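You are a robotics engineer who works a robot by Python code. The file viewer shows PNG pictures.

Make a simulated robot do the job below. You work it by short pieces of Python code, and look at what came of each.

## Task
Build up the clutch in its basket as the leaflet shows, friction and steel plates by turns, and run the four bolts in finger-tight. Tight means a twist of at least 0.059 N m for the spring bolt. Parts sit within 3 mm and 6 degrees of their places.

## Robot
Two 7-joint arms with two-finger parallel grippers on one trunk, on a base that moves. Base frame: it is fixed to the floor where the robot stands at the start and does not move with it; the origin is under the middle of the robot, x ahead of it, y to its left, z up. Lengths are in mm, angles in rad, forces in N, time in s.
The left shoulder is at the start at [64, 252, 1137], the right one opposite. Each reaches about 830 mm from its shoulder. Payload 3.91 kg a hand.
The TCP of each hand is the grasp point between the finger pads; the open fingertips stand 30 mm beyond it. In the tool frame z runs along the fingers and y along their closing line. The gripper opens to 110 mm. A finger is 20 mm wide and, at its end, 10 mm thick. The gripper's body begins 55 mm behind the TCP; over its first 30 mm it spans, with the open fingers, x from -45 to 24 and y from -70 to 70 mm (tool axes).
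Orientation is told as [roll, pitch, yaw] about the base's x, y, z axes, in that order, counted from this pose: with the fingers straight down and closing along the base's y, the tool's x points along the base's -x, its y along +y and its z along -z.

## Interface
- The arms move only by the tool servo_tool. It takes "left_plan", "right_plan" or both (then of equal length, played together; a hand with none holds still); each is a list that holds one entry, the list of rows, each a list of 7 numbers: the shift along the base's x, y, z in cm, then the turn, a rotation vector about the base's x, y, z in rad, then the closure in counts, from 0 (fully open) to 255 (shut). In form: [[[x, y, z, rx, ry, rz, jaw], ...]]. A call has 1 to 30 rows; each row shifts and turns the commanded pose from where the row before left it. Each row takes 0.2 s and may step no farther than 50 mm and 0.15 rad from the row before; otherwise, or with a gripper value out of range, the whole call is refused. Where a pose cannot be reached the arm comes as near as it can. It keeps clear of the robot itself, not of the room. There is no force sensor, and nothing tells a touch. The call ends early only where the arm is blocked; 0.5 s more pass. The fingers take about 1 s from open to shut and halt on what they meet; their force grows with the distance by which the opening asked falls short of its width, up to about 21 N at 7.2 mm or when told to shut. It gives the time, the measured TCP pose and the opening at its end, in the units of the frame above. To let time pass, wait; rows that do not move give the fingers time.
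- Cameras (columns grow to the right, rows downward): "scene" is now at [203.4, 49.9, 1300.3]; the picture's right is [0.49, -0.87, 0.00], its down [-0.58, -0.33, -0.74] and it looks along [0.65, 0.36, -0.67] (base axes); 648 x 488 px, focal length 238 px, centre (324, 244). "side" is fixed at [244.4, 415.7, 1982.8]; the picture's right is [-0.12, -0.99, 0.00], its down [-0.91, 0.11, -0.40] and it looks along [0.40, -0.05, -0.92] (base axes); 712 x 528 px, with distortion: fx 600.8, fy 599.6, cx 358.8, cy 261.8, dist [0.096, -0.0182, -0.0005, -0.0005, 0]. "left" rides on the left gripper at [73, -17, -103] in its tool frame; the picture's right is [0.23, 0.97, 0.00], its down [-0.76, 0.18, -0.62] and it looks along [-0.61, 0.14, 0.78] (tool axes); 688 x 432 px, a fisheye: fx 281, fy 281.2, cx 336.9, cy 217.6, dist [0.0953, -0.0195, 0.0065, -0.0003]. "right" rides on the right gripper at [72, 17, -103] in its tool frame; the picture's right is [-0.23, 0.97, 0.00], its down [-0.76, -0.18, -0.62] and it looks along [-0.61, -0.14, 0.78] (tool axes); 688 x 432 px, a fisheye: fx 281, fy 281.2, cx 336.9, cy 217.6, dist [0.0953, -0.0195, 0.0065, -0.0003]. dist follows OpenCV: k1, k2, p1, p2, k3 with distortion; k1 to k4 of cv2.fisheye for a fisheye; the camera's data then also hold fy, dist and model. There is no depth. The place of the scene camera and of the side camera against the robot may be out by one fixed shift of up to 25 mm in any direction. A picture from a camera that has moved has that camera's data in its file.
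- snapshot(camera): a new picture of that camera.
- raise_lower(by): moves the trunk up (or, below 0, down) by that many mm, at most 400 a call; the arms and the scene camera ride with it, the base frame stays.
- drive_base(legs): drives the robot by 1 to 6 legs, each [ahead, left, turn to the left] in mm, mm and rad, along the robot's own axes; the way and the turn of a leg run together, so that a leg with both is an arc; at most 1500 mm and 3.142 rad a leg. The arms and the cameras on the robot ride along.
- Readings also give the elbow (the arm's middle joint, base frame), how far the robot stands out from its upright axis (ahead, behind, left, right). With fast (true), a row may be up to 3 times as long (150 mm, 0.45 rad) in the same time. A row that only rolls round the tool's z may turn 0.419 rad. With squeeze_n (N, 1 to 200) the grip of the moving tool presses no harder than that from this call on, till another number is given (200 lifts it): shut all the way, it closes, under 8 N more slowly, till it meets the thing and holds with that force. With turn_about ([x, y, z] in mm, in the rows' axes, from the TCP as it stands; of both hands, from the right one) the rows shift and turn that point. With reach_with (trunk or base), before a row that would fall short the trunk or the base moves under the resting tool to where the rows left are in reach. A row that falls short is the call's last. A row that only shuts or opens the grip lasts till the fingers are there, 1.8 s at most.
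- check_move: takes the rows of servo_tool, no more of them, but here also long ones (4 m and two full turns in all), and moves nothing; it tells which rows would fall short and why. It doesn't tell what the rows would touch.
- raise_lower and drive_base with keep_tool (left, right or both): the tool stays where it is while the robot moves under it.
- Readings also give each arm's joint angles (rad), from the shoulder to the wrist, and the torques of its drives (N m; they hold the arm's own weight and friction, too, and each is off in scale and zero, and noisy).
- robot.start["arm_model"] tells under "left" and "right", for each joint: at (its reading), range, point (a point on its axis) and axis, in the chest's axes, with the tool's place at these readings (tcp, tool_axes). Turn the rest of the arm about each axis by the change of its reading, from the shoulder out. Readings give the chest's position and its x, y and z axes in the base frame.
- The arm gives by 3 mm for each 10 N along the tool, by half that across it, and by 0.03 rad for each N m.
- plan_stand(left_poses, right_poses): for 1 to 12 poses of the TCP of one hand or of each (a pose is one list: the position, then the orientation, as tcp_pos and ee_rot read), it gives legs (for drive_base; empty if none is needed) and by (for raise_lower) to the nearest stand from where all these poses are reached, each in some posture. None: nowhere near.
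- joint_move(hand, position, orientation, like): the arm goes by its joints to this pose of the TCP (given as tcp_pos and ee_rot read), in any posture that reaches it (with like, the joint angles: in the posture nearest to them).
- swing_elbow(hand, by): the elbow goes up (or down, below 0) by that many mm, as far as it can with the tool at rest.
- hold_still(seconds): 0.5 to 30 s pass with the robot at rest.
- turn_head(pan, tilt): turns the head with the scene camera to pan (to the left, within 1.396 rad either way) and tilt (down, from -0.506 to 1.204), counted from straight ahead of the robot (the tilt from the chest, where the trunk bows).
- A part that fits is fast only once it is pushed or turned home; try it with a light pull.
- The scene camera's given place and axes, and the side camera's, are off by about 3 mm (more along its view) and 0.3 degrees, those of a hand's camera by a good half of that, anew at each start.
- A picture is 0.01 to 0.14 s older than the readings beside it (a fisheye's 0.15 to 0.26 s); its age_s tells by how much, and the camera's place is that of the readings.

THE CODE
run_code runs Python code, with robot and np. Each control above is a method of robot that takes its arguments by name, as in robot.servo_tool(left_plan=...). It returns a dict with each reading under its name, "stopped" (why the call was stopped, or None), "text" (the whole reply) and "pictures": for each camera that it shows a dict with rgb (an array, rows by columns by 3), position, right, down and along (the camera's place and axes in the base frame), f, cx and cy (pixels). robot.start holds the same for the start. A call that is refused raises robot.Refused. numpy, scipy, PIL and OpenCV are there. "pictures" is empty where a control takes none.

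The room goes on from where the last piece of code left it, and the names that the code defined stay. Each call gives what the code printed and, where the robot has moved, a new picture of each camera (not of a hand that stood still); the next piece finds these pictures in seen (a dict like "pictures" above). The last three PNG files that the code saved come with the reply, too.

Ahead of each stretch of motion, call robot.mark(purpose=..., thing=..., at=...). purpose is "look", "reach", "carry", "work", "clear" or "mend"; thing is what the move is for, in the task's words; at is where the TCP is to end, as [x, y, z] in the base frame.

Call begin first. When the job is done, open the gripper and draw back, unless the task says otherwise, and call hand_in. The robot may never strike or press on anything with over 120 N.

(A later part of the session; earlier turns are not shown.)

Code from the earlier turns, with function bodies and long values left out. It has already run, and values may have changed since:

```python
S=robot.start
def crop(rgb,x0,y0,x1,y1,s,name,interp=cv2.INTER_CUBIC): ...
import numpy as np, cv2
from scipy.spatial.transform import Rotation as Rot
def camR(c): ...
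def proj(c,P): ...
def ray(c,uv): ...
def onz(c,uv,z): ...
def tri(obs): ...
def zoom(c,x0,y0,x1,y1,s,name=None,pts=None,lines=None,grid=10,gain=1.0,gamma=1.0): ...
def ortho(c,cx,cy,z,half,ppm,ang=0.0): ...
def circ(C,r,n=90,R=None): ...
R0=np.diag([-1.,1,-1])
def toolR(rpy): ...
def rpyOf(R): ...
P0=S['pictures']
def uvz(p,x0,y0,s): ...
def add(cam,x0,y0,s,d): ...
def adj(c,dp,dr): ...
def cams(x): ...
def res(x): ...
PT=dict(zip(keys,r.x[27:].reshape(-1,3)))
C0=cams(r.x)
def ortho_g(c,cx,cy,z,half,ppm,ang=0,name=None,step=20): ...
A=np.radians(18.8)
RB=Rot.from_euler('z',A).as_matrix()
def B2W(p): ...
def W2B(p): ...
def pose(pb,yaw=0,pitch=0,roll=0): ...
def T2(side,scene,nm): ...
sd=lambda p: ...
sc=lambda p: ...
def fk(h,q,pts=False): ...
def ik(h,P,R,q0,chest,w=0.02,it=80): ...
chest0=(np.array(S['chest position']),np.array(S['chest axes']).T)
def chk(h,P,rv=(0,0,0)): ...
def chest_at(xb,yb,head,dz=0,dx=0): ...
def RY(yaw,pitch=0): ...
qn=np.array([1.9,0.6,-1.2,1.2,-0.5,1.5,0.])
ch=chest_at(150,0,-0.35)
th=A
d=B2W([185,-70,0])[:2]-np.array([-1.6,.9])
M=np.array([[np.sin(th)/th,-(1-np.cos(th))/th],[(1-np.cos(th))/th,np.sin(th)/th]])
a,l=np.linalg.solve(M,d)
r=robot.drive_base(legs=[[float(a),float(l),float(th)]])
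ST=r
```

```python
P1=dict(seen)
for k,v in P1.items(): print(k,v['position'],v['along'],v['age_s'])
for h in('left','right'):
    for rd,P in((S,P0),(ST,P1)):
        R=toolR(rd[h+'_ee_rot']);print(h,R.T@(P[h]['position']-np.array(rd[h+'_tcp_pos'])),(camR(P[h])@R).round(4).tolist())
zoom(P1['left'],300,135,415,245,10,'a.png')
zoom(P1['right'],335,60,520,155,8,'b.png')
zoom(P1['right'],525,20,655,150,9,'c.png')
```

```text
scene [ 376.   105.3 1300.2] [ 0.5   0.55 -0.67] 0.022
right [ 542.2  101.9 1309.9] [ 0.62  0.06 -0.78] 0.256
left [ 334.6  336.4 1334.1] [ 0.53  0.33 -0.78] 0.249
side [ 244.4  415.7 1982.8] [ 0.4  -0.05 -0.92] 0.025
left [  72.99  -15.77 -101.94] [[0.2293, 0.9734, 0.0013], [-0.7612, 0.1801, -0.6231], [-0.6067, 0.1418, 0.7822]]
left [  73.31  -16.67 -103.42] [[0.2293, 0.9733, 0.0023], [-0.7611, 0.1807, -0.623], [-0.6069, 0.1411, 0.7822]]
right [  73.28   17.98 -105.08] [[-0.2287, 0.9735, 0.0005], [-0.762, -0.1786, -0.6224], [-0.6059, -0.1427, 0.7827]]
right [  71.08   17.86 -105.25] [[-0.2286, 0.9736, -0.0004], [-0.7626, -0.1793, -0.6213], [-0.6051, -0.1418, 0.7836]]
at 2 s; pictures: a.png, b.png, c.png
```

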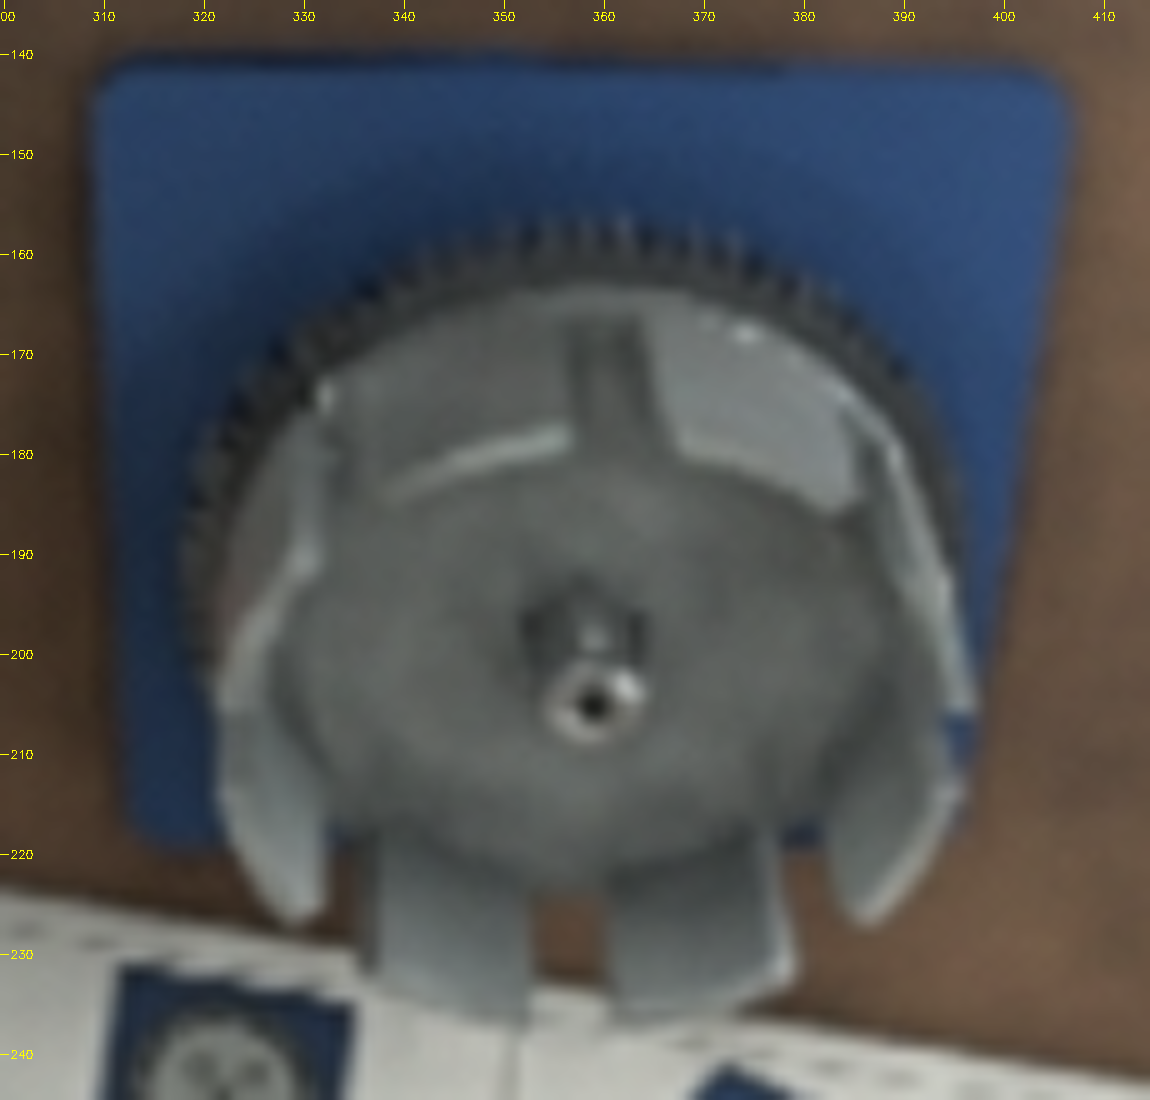

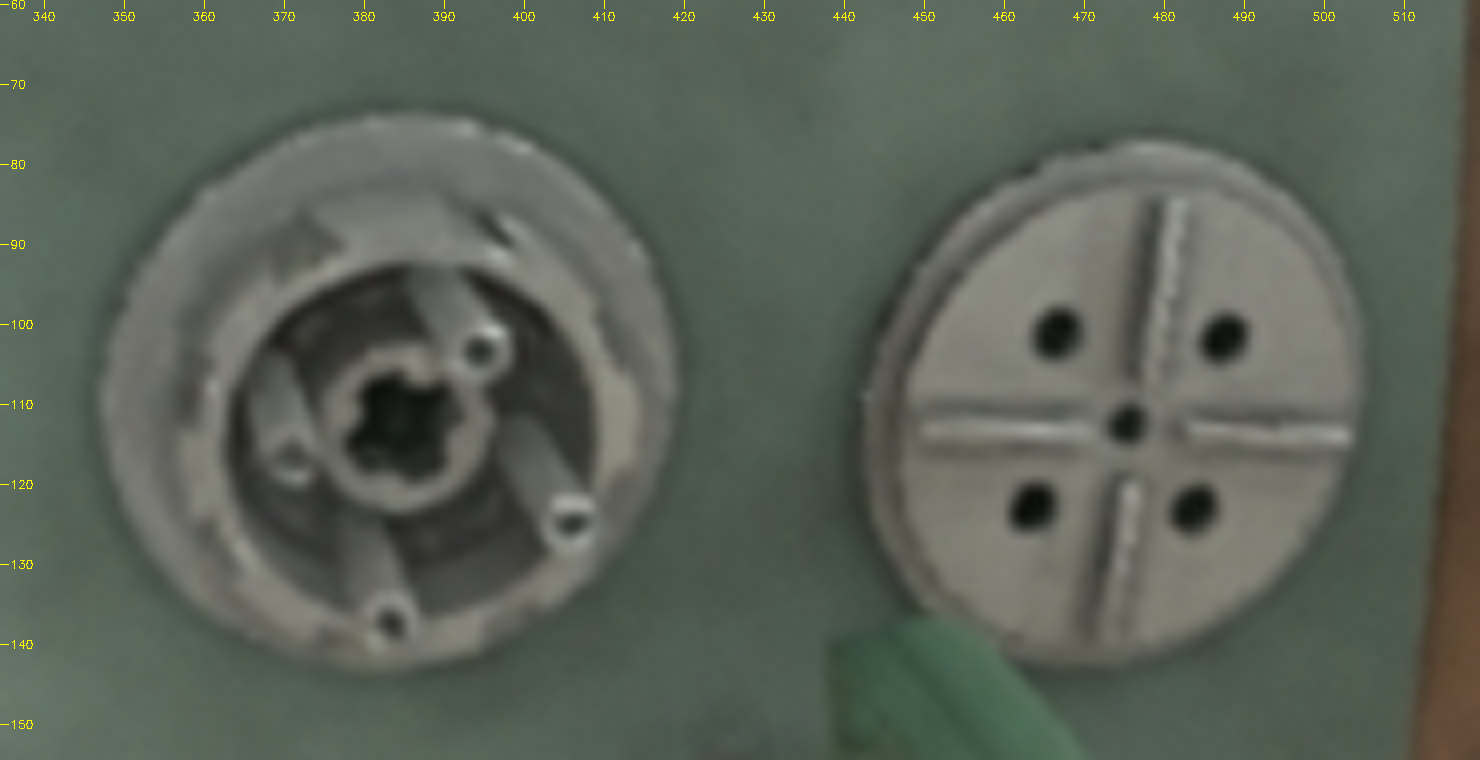

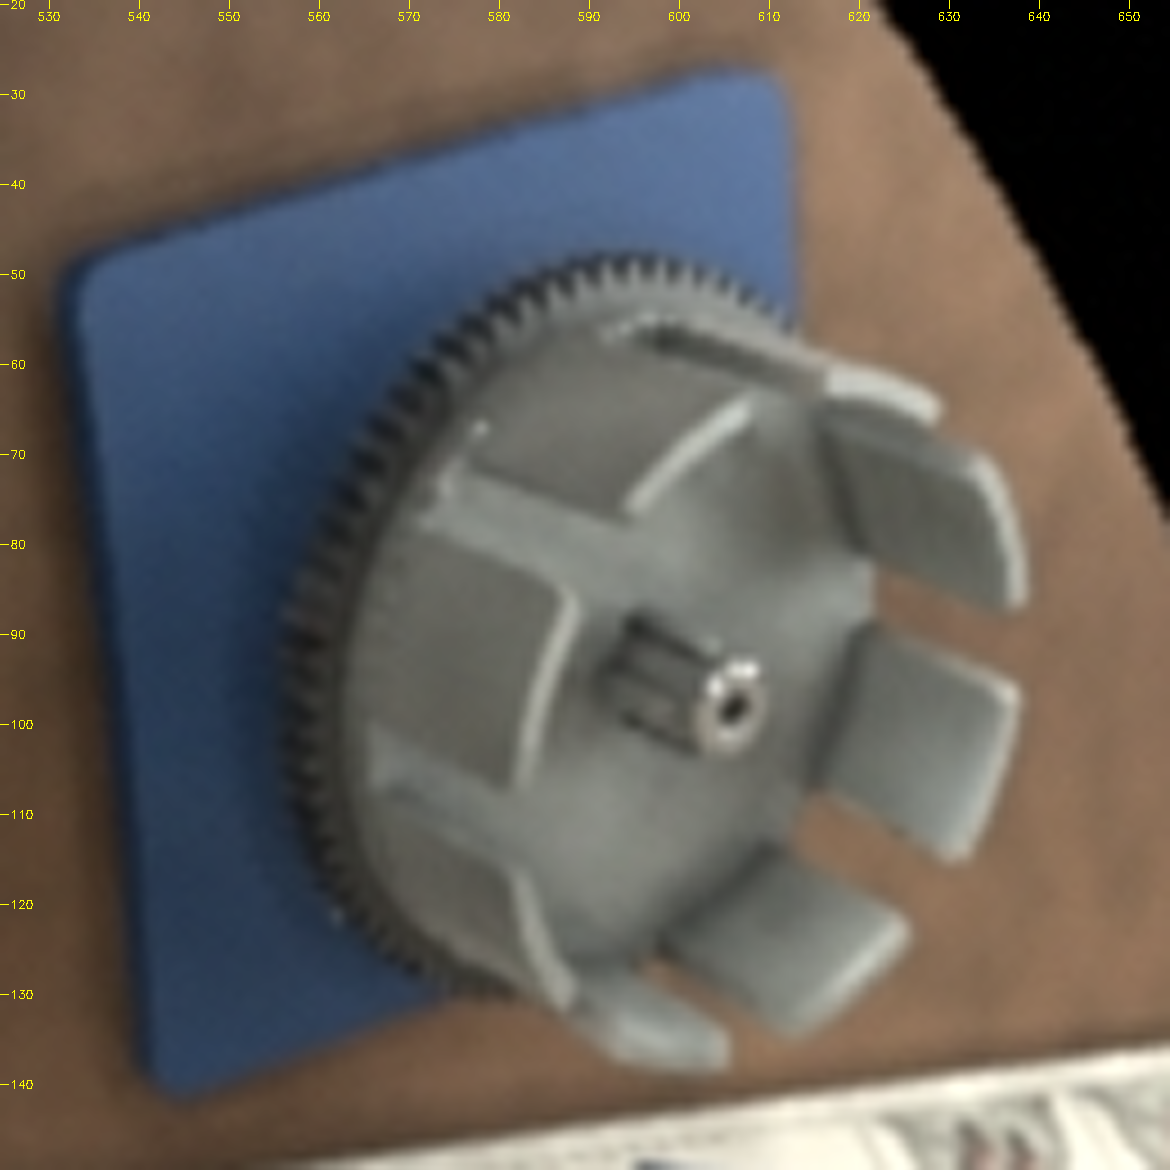

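```python
mot=r'''
from scipy.spatial.transform import Slerp
def jawc(mm): return float(np.clip(round(255*(1-mm/110.)),0,255))
def RT(yaw=0,pitch=0,roll=0):   # tool orientation in bench axes
    return toolR([roll,pitch,yaw])
def meas(r,h): return W2B(r[h+'_tcp_pos']),RB.T@toolR(r[h+'_ee_rot'])
def camB(c):
    c=dict(c)
    for k in('position','right','down','along'):c[k]=W2B(c[k])
    return c
def traj(h,wps,smooth=1.6,start=None):
    """wps: dicts p,R,j (mm),v (mm/row),w (rad/row),t (min rows). bench frame"""
    P,R,J=start if start is not None else CMD[h]
    ts=[0.];Ps=[np.array(P,float)];Rs=[R];Js=[J]
    for w in wps:
        p=np.array(w.get('p',Ps[-1]),float);r=w.get('R',Rs[-1]);j=w.get('j',Js[-1])
        d=np.linalg.norm(p-Ps[-1]);a=np.linalg.norm(Rot.from_matrix(r@Rs[-1].T).as_rotvec())
        T=max(d/w.get('v',42),a/w.get('w',0.135),w.get('t',0.3))
        ts.append(ts[-1]+T);Ps.append(p);Rs.append(r);Js.append(j)
    ts=np.array(ts);Ps=np.array(Ps);n=int(np.ceil(ts[-1]+smooth-1e-6));ts=ts*(n-smooth)/ts[-1]
    sl=Slerp(ts,Rot.from_matrix(np.array(Rs)));out=[]
    for k in range(1,n+1):
        tt=np.clip(k-np.linspace(0,smooth,9),0,ts[-1])
        p=np.array([np.interp(tt,ts,Ps[:,i]).mean() for i in range(3)])
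        out.append((p,sl(tt).mean().as_matrix(),float(np.interp(min(k,ts[-1]),ts,Js))))
    return out
def torows(h,tr,start=None):
    P,R,J=start if start is not None else CMD[h];rows=[]
    for p,r,j in tr:
        rows.append([float(v) for v in B2W(p-P)/10]+[float(v) for v in B2W(Rot.from_matrix(r@R.T).as_rotvec())]+[jawc(j)]);P,R=p,r
    return rows
LOG=[]
def report(r,hs=('left','right')):
    global ST
    ST=r
    if r.get('stopped'):print('STOPPED:',r['stopped'])
    for h in hs:
        p,R=meas(r,h);P,Rc,J=CMD[h]
        print(h,'tcp',p,'err',p-P,'roterr',(Rot.from_matrix(R@Rc.T).as_rotvec()*1000).round(0),'open',r[h+'_opening'],'\n   q',np.array(r[h+'_joint angles']),'tau',np.array(r[h+'_joint torques']),'elbow',W2B(r[h+'_elbow']).round())
        LOG.append((h,P.copy(),Rc.copy(),p,R,r['clock'],r[h+'_joint angles'],r[h+'_joint torques']))
    ex=[l for l in r['text'].split('\n') if not any(l.startswith(k) for k in('clock','left_','right_','trunk','robot x','stands','chest','head'))]
    if ex:print(ex)
def play(left=None,right=None,check=False,**kw):
    T={h:t for h,t in(('left',left),('right',right)) if t is not None};n=max(len(t) for t in T.values())
    T={h:t+[t[-1]]*(n-len(t)) for h,t in T.items()}
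    if check:
        pl={}
        for h,t in T.items():
            if n>30:t=[t[int(round(i))] for i in np.linspace(0,n-1,30)]
            pl[h+'_plan']=[torows(h,t)]
        print(n,'rows:',robot.check_move(**pl)['text']);return
    for i in range(0,n,30):
        r=robot.servo_tool(**{h+'_plan':[torows(h,t[i:i+30])] for h,t in T.items()},**kw)
        for h,t in T.items():CMD[h]=t[min(n,i+30)-1]
        report(r,list(T))
        if r.get('stopped'):break
    return r
def go(h,wps,check=False,smooth=1.6,**kw): return play(**{h:traj(h,wps,smooth)},check=check,**kw)
def mark(purpose,thing,pb): robot.mark(purpose=purpose,thing=thing,at=[float(round(v,1)) for v in B2W(pb)])
def chestB(r=None):
    r=r or ST;return W2B(r['chest position']),RB.T@np.array(r['chest axes']).T
def simq(h,tr,q=None,ch=None):
    q=np.array(ST[h+'_joint angles']) if q is None else q;ch=ch or chestB();o=[]
    for p,R,j in tr:
        q,e,er,el=ik(h,p,R,q,ch,w=0.004,it=12);o.append(np.r_[q,e,er,el])
    return np.array(o)
'''
open('mot.py','w').write(mot);exec(mot)
CMD={h:(meas(ST,h)[0],RT(0),110.) for h in('left','right')}
print(CMD, chestB())
tr=traj('right',[dict(p=[600,-520,1130],R=RT(0.3))])
print(simq('right',tr));play(right=tr,check=True)
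ch=chestB()
for k,p in dict(washH=[626,-271,1000],washer=[626,-271,914],basket=[682,311,958],basketH=[682,311,1040],ring=[858,143,914],hub=[683,-39,925]).items():
    q,e,er,el=ik('left',p,RT(0),np.array([2.2,0.2,-1.6,1.2,-1.5,1.5,-1.6]),ch);print(k,q,round(e,1),round(er,3),el)
qg=ik('left',[626,-271,1000],RT(0),np.array([2.2,0.2,-1.6,1.2,-1.5,1.5,-1.6]),ch)[0]
for s in np.linspace(0,1,11):
    p,R,ps,ax=fk('left',(1-s)*np.array(ST['left_joint angles'])+s*qg,True);print(ch[1]@p+ch[0],(ch[1]@R)[:,2],ch[1]@ps[3]+ch[0],ch[1]@ps[5]+ch[0])
```

```text
{'left': (array([ 498.47,  227.39, 1230.7 ]), array([[-1.,  0.,  0.],
       [ 0.,  1.,  0.],
       [ 0.,  0., -1.]]), 110.0), 'right': (array([ 617.31,  -95.96, 1204.7 ]), array([[-1.,  0.,  0.],
       [ 0.,  1.,  0.],
       [ 0.,  0., -1.]]), 110.0)} (array([ 232.99,  -70.55, 1145.5 ]), array([[ 0.89, -0.  ,  0.45],
       [ 0.  ,  1.  ,  0.  ],
       [-0.45,  0.  ,  0.89]]))
[[   2.42    0.27   -1.26    1.57   -1.18    1.96   -1.71    0.      0.    552.71 -383.86 1266.18]
 [   2.42    0.38   -1.29    1.66   -1.15    1.94   -1.76    0.      0.    544.03 -419.41 1264.39]
 [   2.43    0.5    -1.31    1.75   -1.13    1.93   -1.83    0.      0.    530.73 -457.8  1259.25]
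 [   2.43    0.62   -1.33    1.82   -1.12    1.93   -1.92    0.      0.    513.73 -493.46 1252.15]
 [   2.43    0.74   -1.34    1.87   -1.13    1.93   -2.02    0.      0.    493.59 -525.91 1243.29]
 [   2.42    0.86   -1.35    1.9    -1.14    1.95   -2.13    0.      0.    471.99 -554.42 1231.47]
 [   2.4     0.96   -1.35    1.92   -1.17    1.97   -2.25    0.      0.    448.83 -578.91 1218.74]
 [   2.42    1.07   -1.38    1.92   -1.19    1.98   -2.39    0.79    0.    422.37 -599.7  1210.27]
 [   2.43    1.16   -1.42    1.91   -1.23    1.98   -2.54    2.23    0.01  396.68 -616.02 1201.9 ]
 [   2.45    1.24   -1.47    1.88   -1.27    1.98   -2.7     3.8     0.02  373.23 -628.22 1193.59]
 [   2.47    1.31   -1.5     1.84   -1.32    1.98   -2.84    5.      0.03  355.42 -635.92 1186.78]
 [   2.49    1.33   -1.53    1.82   -1.33    1.98   -2.9     4.94    0.03  348.97 -638.29 1184.91]]
12 rows: every row is in reach
washH [ 2.22 -0.37 -1.62  1.   -1.36  1.56 -1.75] 12.8 0.022 [ 545.46   32.87 1188.38]
washer [ 2.02 -0.37 -1.66  1.02 -1.54  1.49 -1.73] 12.9 0.022 [ 549.92   32.96 1127.98]
basket [ 2.1   1.14 -1.61  1.78 -1.54  1.58 -2.5 ] 0.0 0.0 [ 417.85  470.64 1145.  ]
basketH [ 2.26  1.11 -1.58  1.74 -1.44  1.74 -2.51] 0.0 0.0 [ 421.1   466.33 1174.58]
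ring [ 2.02  0.34 -1.66  0.84 -1.52  1.49 -2.64] 0.0 0.0 [ 574.63  263.05 1127.88]
hub [ 2.08  0.29 -1.68  1.62 -1.54  1.47 -1.82] 0.0 0.0 [ 577.72  249.53 1145.57]
[ 498.76  228.55 1230.68] [-0.  0. -1.] [ 299.53  447.05 1333.21] [ 498.96  228.36 1420.7 ]
[ 521.27  300.23 1222.68] [ 0.08 -0.27 -0.96] [ 269.84  490.79 1261.27] [ 505.12  351.9  1404.82]
[ 548.61  350.47 1184.18] [ 0.15 -0.51 -0.85] [ 269.56  512.42 1178.1 ] [ 520.94  447.73 1345.05]
[ 589.89  359.48 1127.73] [ 0.14 -0.7  -0.7 ] [ 300.23  509.71 1098.73] [ 562.41  492.45 1260.65]
[ 642.63  317.36 1073.76] [ 0.07 -0.82 -0.56] [ 356.41  482.57 1037.51] [ 629.71  473.94 1180.63]
[ 692.3   227.98 1038.8 ] [-0.07 -0.87 -0.48] [ 426.7   433.14 1004.83] [ 706.15  394.16 1129.89]
[ 720.67  107.93 1026.32] [-0.24 -0.84 -0.48] [ 496.47  365.52 1004.65] [ 766.41  267.93 1118.06]
[ 717.87  -18.99 1026.34] [-0.38 -0.72 -0.58] [ 551.26  285.31 1033.79] [ 789.26  118.06 1136.92]
[ 689.94 -130.13 1024.4 ] [-0.41 -0.52 -0.75] [ 580.08  198.91 1082.93] [ 767.56  -31.39 1166.99]
[ 656.   -211.71 1013.71] [-0.29 -0.26 -0.92] [ 577.72  112.81 1139.01] [ 710.22 -161.46 1188.76]
[ 635.8  -263.   1001.77] [ 0. -0. -1.] [ 545.46   32.87 1188.38] [ 635.76 -262.24 1191.79]
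at 2 s; pictures: scene, side
```

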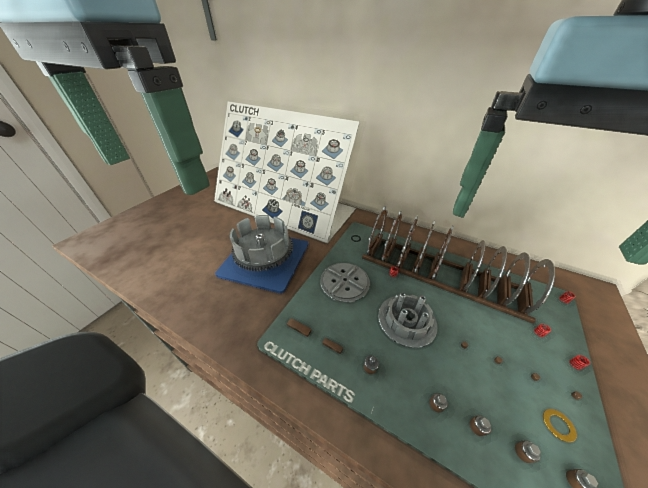

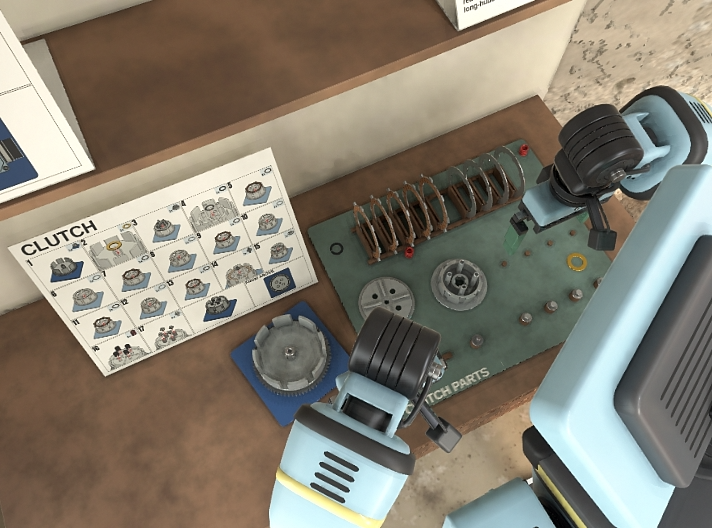

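```python
qn=np.array([2.2,0.2,-1.6,1.2,-1.5,1.5,-1.6])
for st in[(185,-70,-0.2),(185,-150,0),(190,-110,-0.15)]:
    ch=chest_at(*st);ch=(W2B(ch[0]),RB.T@ch[1]);print(st)
    for k,p in dict(washH=[626,-271,1000],washer=[626,-271,914],basket=[682,311,958],basketH=[682,311,1040],ring=[858,143,914],hub=[683,-39,925]).items():
        q,e,er,el=ik('left',p,RT(0),qn,ch);print('  ',k,q,round(e,1),round(er,3),el)
ch=chest_at(190,-110,-0.15);ch=(W2B(ch[0]),RB.T@ch[1])
for tg in([660,311,1100],[660,200,1100]):
    qg=ik('left',tg,RT(0),qn,ch)[0];print(qg)
    for s in np.linspace(0,1,7):
        p,R,ps,ax=fk('left',(1-s)*np.array(ST['left_joint angles'])+s*qg,True);print(ch[1]@p+ch[0],(ch[1]@R)[:,2],ch[1]@ps[3]+ch[0],ch[1]@ps[5]+ch[0])
```

```text
(185, -70, -0.2)
   washH [ 2.21 -0.1  -1.62  1.3  -1.39  1.55 -1.54] 0.0 0.0 [ 604.5   36.9 1190.2]
   washer [ 2.05 -0.1  -1.69  1.31 -1.53  1.46 -1.53] 0.0 0.0 [ 608.42   35.3  1137.67]
   basket [ 1.89  1.49 -1.38  1.94 -1.57  1.61 -2.49] 0.0 0.0 [ 420.13  473.83 1134.31]
   basketH [ 2.11  1.45 -1.37  1.9  -1.47  1.83 -2.48] 0.0 0.0 [ 430.12  469.59 1148.25]
   ring [ 2.04  0.74 -1.68  1.21 -1.54  1.47 -2.47] 0.0 0.0 [ 599.49  309.12 1133.39]
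   hub [ 2.09  0.59 -1.7   1.85 -1.56  1.46 -1.68] 0.0 0.0 [ 618.4   261.1  1147.19]
(185, -150, 0)
   washH [ 2.21 -0.11 -1.61  1.39 -1.39  1.54 -1.65] 0.0 0.0 [ 573.4    33.12 1193.12]
   washer [ 2.06 -0.12 -1.69  1.4  -1.53  1.45 -1.63] 0.0 0.0 [ 577.96   31.88 1138.93]
   basket [ 2.07  1.24 -1.57  1.64 -1.56  1.59 -2.73] 0.0 0.0 [ 388.09  405.06 1140.67]
   basketH [ 2.25  1.21 -1.58  1.6  -1.49  1.76 -2.74] 0.0 0.0 [ 393.31  401.08 1168.19]
   ring [ 2.02  0.47 -1.66  0.83 -1.52  1.49 -2.78] 0.0 0.0 [ 561.17  224.17 1128.27]
   hub [ 2.08  0.52 -1.69  1.76 -1.55  1.47 -1.9 ] 0.0 0.0 [ 554.43  239.89 1146.05]
(190, -110, -0.15)
   washH [ 2.21 -0.04 -1.62  1.43 -1.39  1.54 -1.53] 0.0 0.0 [ 609.35   37.18 1193.05]
   washer [ 2.06 -0.04 -1.69  1.44 -1.54  1.45 -1.51] 0.0 0.0 [ 613.7    35.31 1139.86]
   basket [ 1.91  1.47 -1.4   1.86 -1.57  1.62 -2.6 ] 0.0 0.0 [ 403.31  442.97 1134.17]
   basketH [ 2.13  1.44 -1.39  1.82 -1.49  1.83 -2.6 ] 0.0 0.0 [ 413.06  439.16 1149.24]
   ring [ 2.03  0.74 -1.67  1.17 -1.53  1.47 -2.56] 0.0 0.0 [ 586.4   286.84 1132.79]
   hub [ 2.09  0.64 -1.7   1.89 -1.56  1.47 -1.74] 0.0 0.0 [ 600.67  256.77 1146.78]
[ 2.25  1.43 -1.33  1.83 -1.42  1.98 -2.56]
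[ 544.84  137.16 1231.55] [-0.  0. -1.] [ 380.53  383.06 1333.95] [ 544.91  136.95 1421.57]
[ 557.98  215.68 1229.94] [ 0.07 -0.05 -1.  ] [ 334.16  416.31 1300.38] [ 544.47  224.24 1419.28]
[ 565.16  279.43 1206.96] [ 0.1  -0.11 -0.99] [ 310.82  440.69 1252.78] [ 545.8   299.8  1394.88]
[ 578.28  317.31 1169.57] [ 0.1  -0.16 -0.98] [ 312.99  454.46 1204.04] [ 559.75  348.41 1356.11]
[ 601.74  328.22 1131.84] [ 0.07 -0.18 -0.98] [ 336.99  457.56 1166.89] [ 588.86  363.08 1318.19]
[ 632.09  320.75 1106.38] [ 0.03 -0.14 -0.99] [ 373.79  451.56 1150.74] [ 626.01  346.79 1294.51]
[ 662.69  309.22 1100.05] [ 0.01 -0.01 -1.  ] [ 411.39  439.23 1159.54] [ 659.96  311.   1290.04]
[ 2.38  1.25 -1.49  1.97 -1.3   1.9  -2.22]
[ 544.84  137.16 1231.55] [-0.  0. -1.] [ 380.53  383.06 1333.95] [ 544.91  136.95 1421.57]
[ 553.51  213.19 1220.97] [ 0.05 -0.08 -1.  ] [ 333.61  421.6  1290.81] [ 543.53  229.31 1410.04]
[ 561.47  262.42 1187.9 ] [ 0.07 -0.19 -0.98] [ 317.69  446.71 1233.41] [ 548.85  298.26 1374.08]
[ 579.78  275.32 1146.26] [ 0.04 -0.27 -0.96] [ 334.11  456.4  1180.67] [ 571.4   326.34 1329.11]
[ 607.17  257.17 1113.09] [ 0.   -0.28 -0.96] [ 374.44  451.44 1149.72] [ 606.92  310.2  1295.56]
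[ 635.69  224.93 1097.34] [-0.03 -0.19 -0.98] [ 423.06  435.04 1150.75] [ 640.54  261.1  1283.82]
[ 659.98  200.   1100.  ] [-0. -0. -1.] [ 461.96  411.88 1184.36] [ 659.96  200.   1290.02]
at 2 s; pictures: none, as the robot has not moved
```

```python
def resync(r,hs=('left','right'),J=None):
    global ST
    ST=r
    for h in hs:
        p,R=meas(r,h);CMD[h]=(p,R,CMD[h][2])
mark('reach','thrust washer',[626,-271,914])
r=robot.drive_base(legs=[[0.,-10.,-0.14]]);resync(r);print(r['robot x, y, heading'],r['stopped'])
r=go('right',[dict(p=[610,-530,1120],R=RT(-0.3))])
P2={k:camB(v) for k,v in r['pictures'].items()}
ch=chestB();tg=[665,270,1095]
qg=ik('left',tg,RT(0),qn,ch)[0];print(qg)
r=robot.joint_move(hand='left',position=[float(v) for v in B2W(tg)],orientation=[0,0,float(A)],like=[float(v) for v in qg])
CMD['left']=(np.array(tg,float),RT(0),110.);report(r)
print(r['chest position'],r['robot x, y, heading'])
```

```text
[203.6, -15.2, 0.189] None
right tcp [ 607.84 -530.28 1121.2 ] err [-2.16 -0.28  1.2 ] roterr [0. 4. 3.] open 109.9 
   q [ 2.46  1.09 -1.6   1.68 -1.33  1.89 -2.35] tau [17.23 -5.69 12.53 -1.51  0.14 -0.13 -0.03] elbow [ 338. -640. 1207.]
["right joints allow a turn about the tool's z of: [5.411, -0.524]"]
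[ 2.36  1.29 -1.49  1.89 -1.35  1.91 -2.36]
left tcp [ 664.33  269.91 1095.9 ] err [-0.67 -0.09  0.9 ] roterr [ 2. -2.  2.] open 109.9 
   q [ 2.29  1.28 -1.4   1.89 -1.37  1.93 -2.35] tau [11.79 -3.09  7.81 -0.79  0.02 -0.05 -0.09] elbow [ 447.  454. 1169.]
right tcp [ 607.77 -530.47 1121.4 ] err [-2.23 -0.47  1.4 ] roterr [ 0. -2.  1.] open 109.9 
   q [ 2.48  1.09 -1.62  1.69 -1.32  1.88 -2.35] tau [17.44 -5.68 12.99 -1.47  0.17 -0.15 -0.03] elbow [ 339. -643. 1211.]
[246.0, -9.3, 1145.6] [203.6, -15.2, 0.189]
at 11 s; pictures: scene, right, left, side
```

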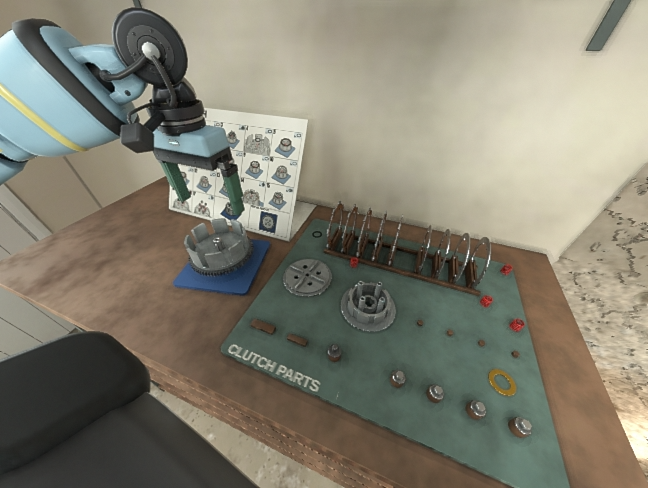

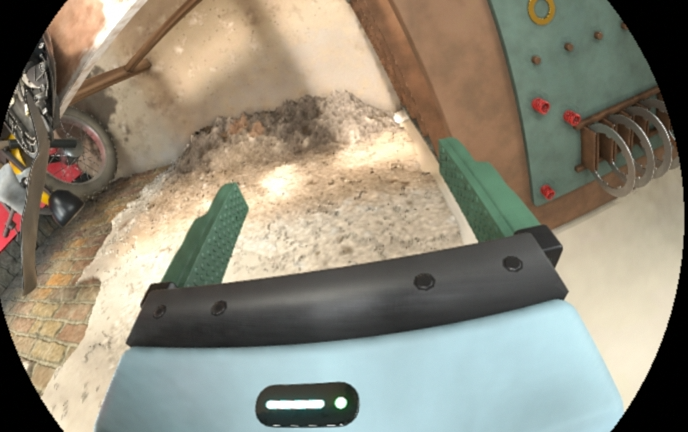

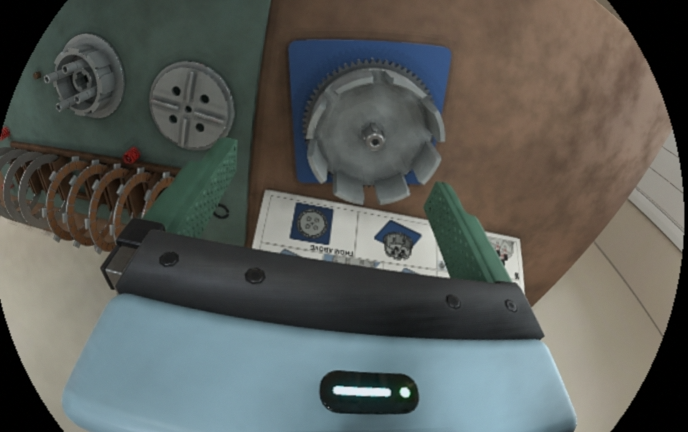

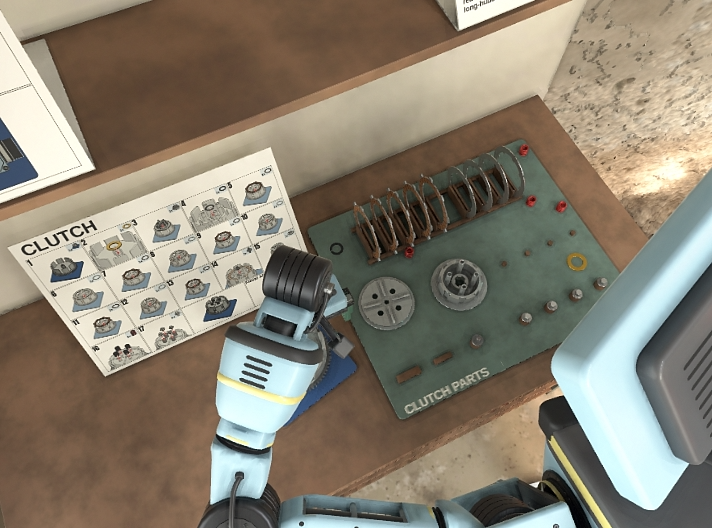

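```python
PICS={}
def keep(name,src=None):
    src=src or seen
    PICS[name]={k:camB(v) for k,v in src.items()};PICS[name]['cmd']={h:(CMD[h][0].copy(),CMD[h][1].copy(),CMD[h][2]) for h in CMD};return PICS[name]
PICS['p0']={k:camB(v) for k,v in P0.items()};PICS['p1']={k:camB(v) for k,v in P1.items()};PICS['p2']=P2
K=keep('p3')
zoom(K['left'],285,30,460,215,7,'a.png')
zoom(K['left'],0,25,250,260,5,'b.png')
zoom(K['right'],520,80,688,215,8,'c.png')
```

```text
at 11 s; pictures: a.png, b.png, c.png
```

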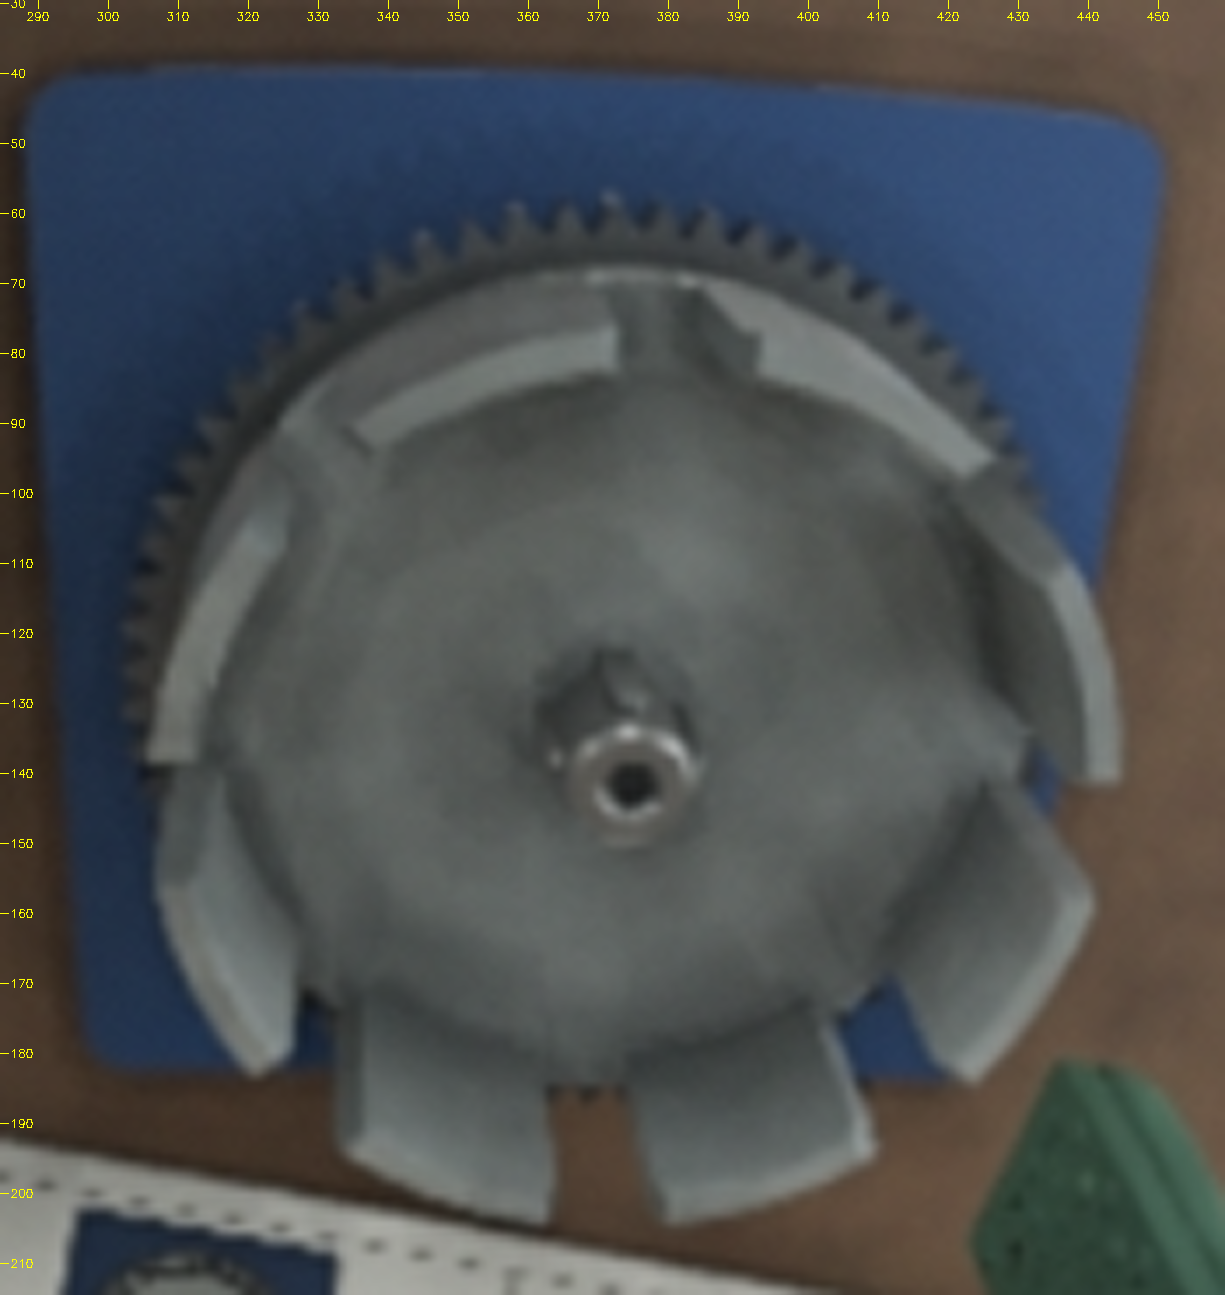

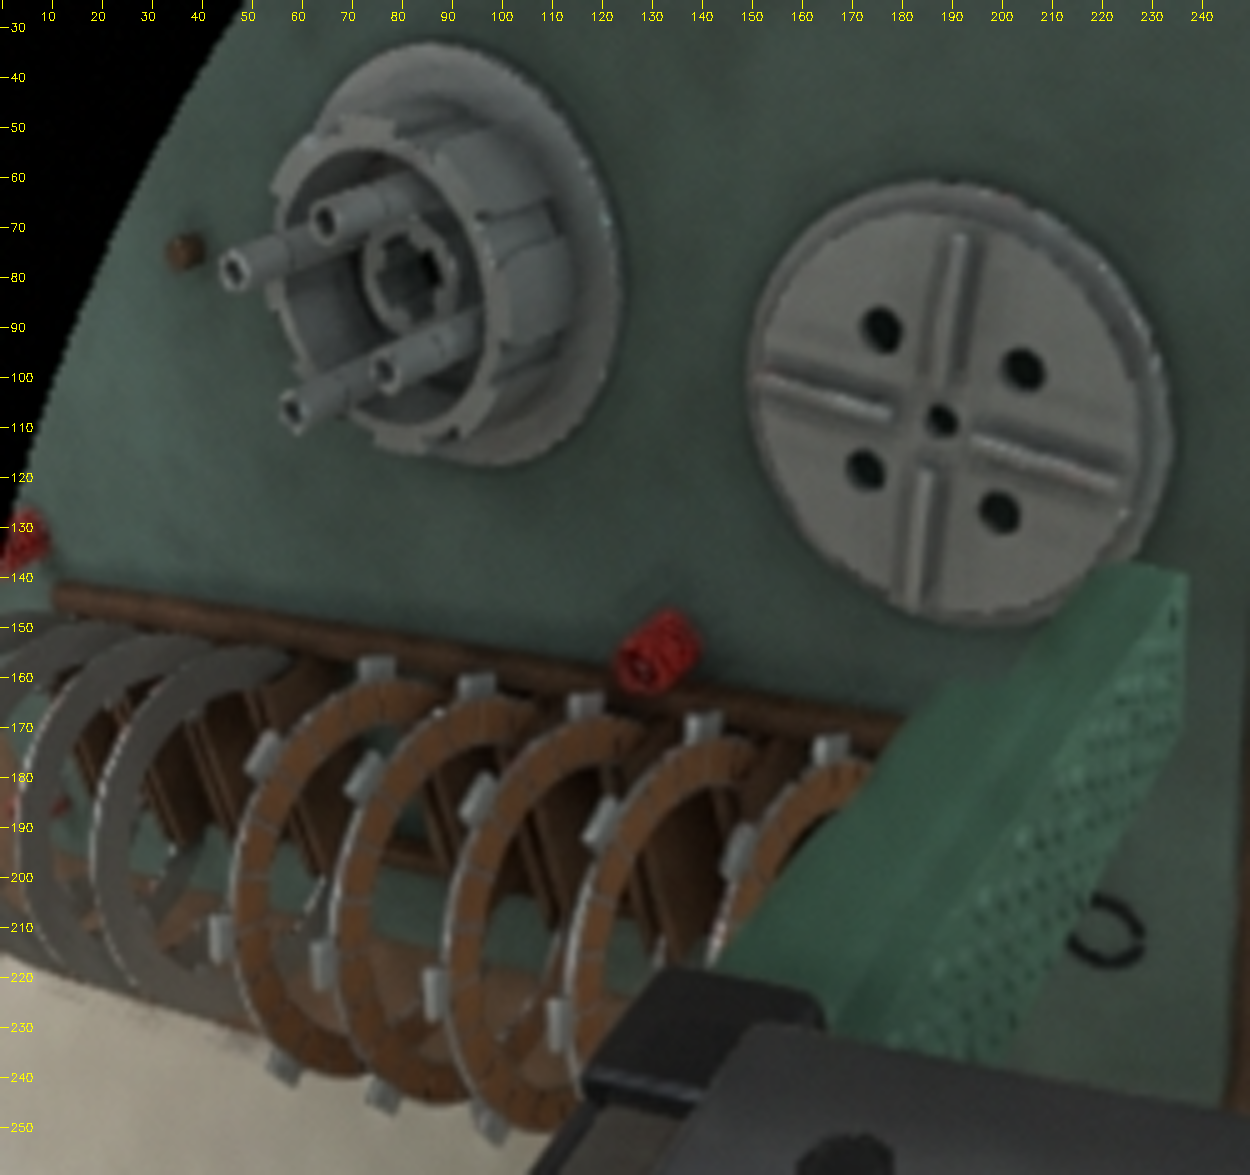

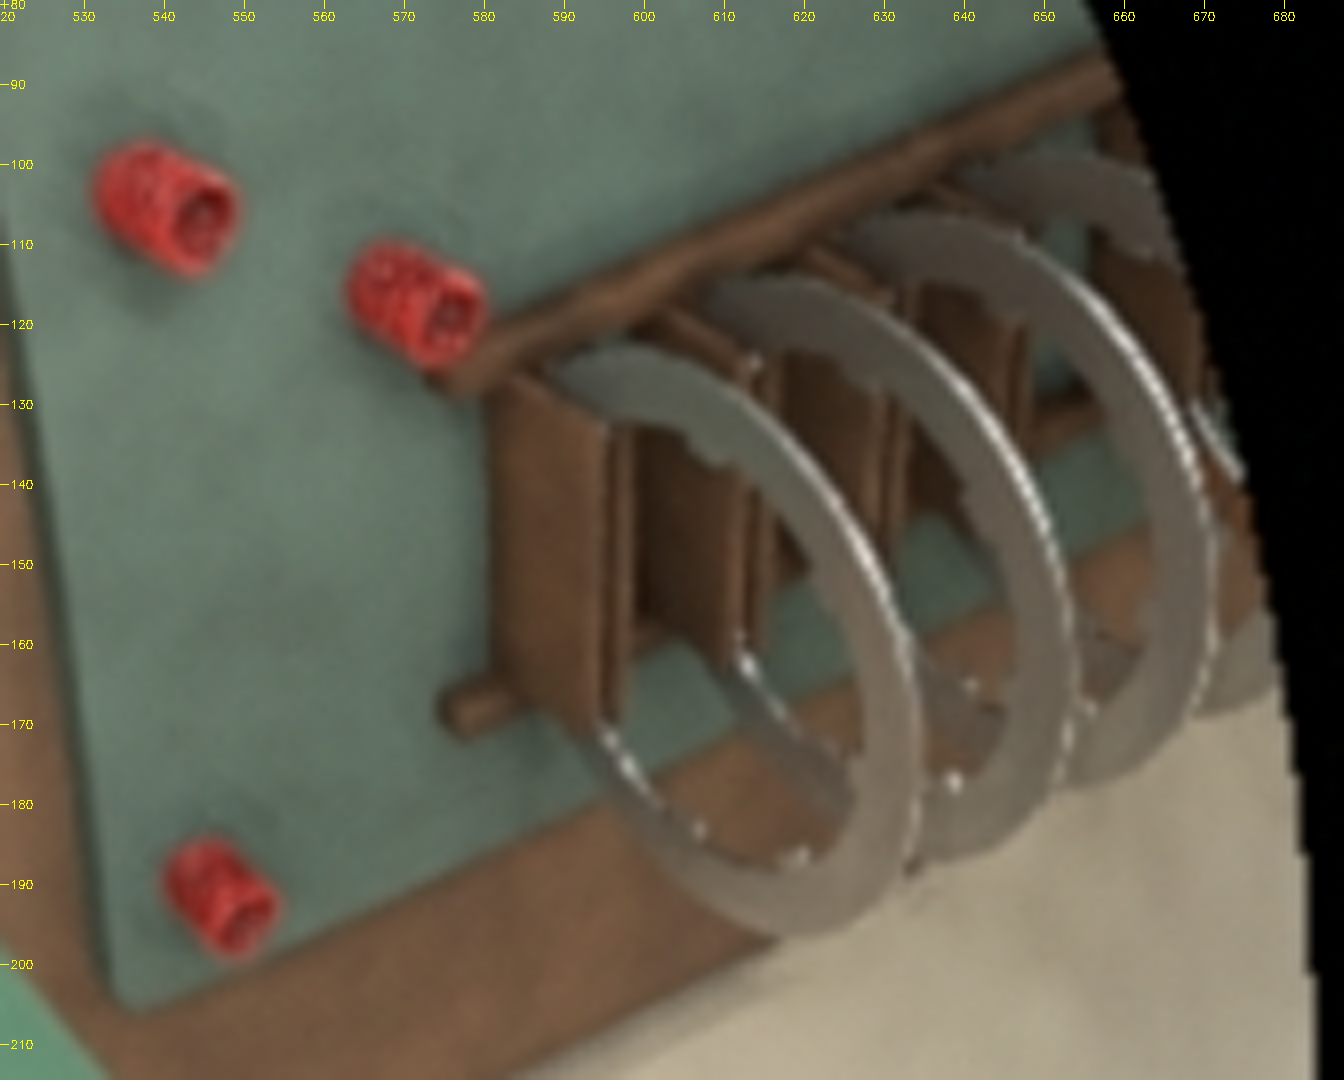

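```python
mark('reach','thrust washer',[626,-271,914])
w=[dict(p=[635,-200,1030],j=60),dict(p=[626,-271,965],j=56,v=35)]
go('left',w,check=True)
r=go('left',w)
K=keep('w1',r['pictures'])
zoom(K['left'],220,40,460,260,5,'a.png')
```

```text
16 rows: every row is in reach
left tcp [ 625.08 -270.47  964.2 ] err [-0.92  0.53 -0.8 ] roterr [-2.  0. -0.] open 57.1 
   q [ 2.12 -0.15 -1.62  1.28 -1.47  1.53 -1.58] tau [19.97  0.19  8.11 -0.96 -0.02 -0.03  0.02] elbow [ 594.   38. 1163.]
["left joints allow a turn about the tool's z of: [1.396, -4.538]"]
at 15 s; pictures: scene, left, side, a.png
```

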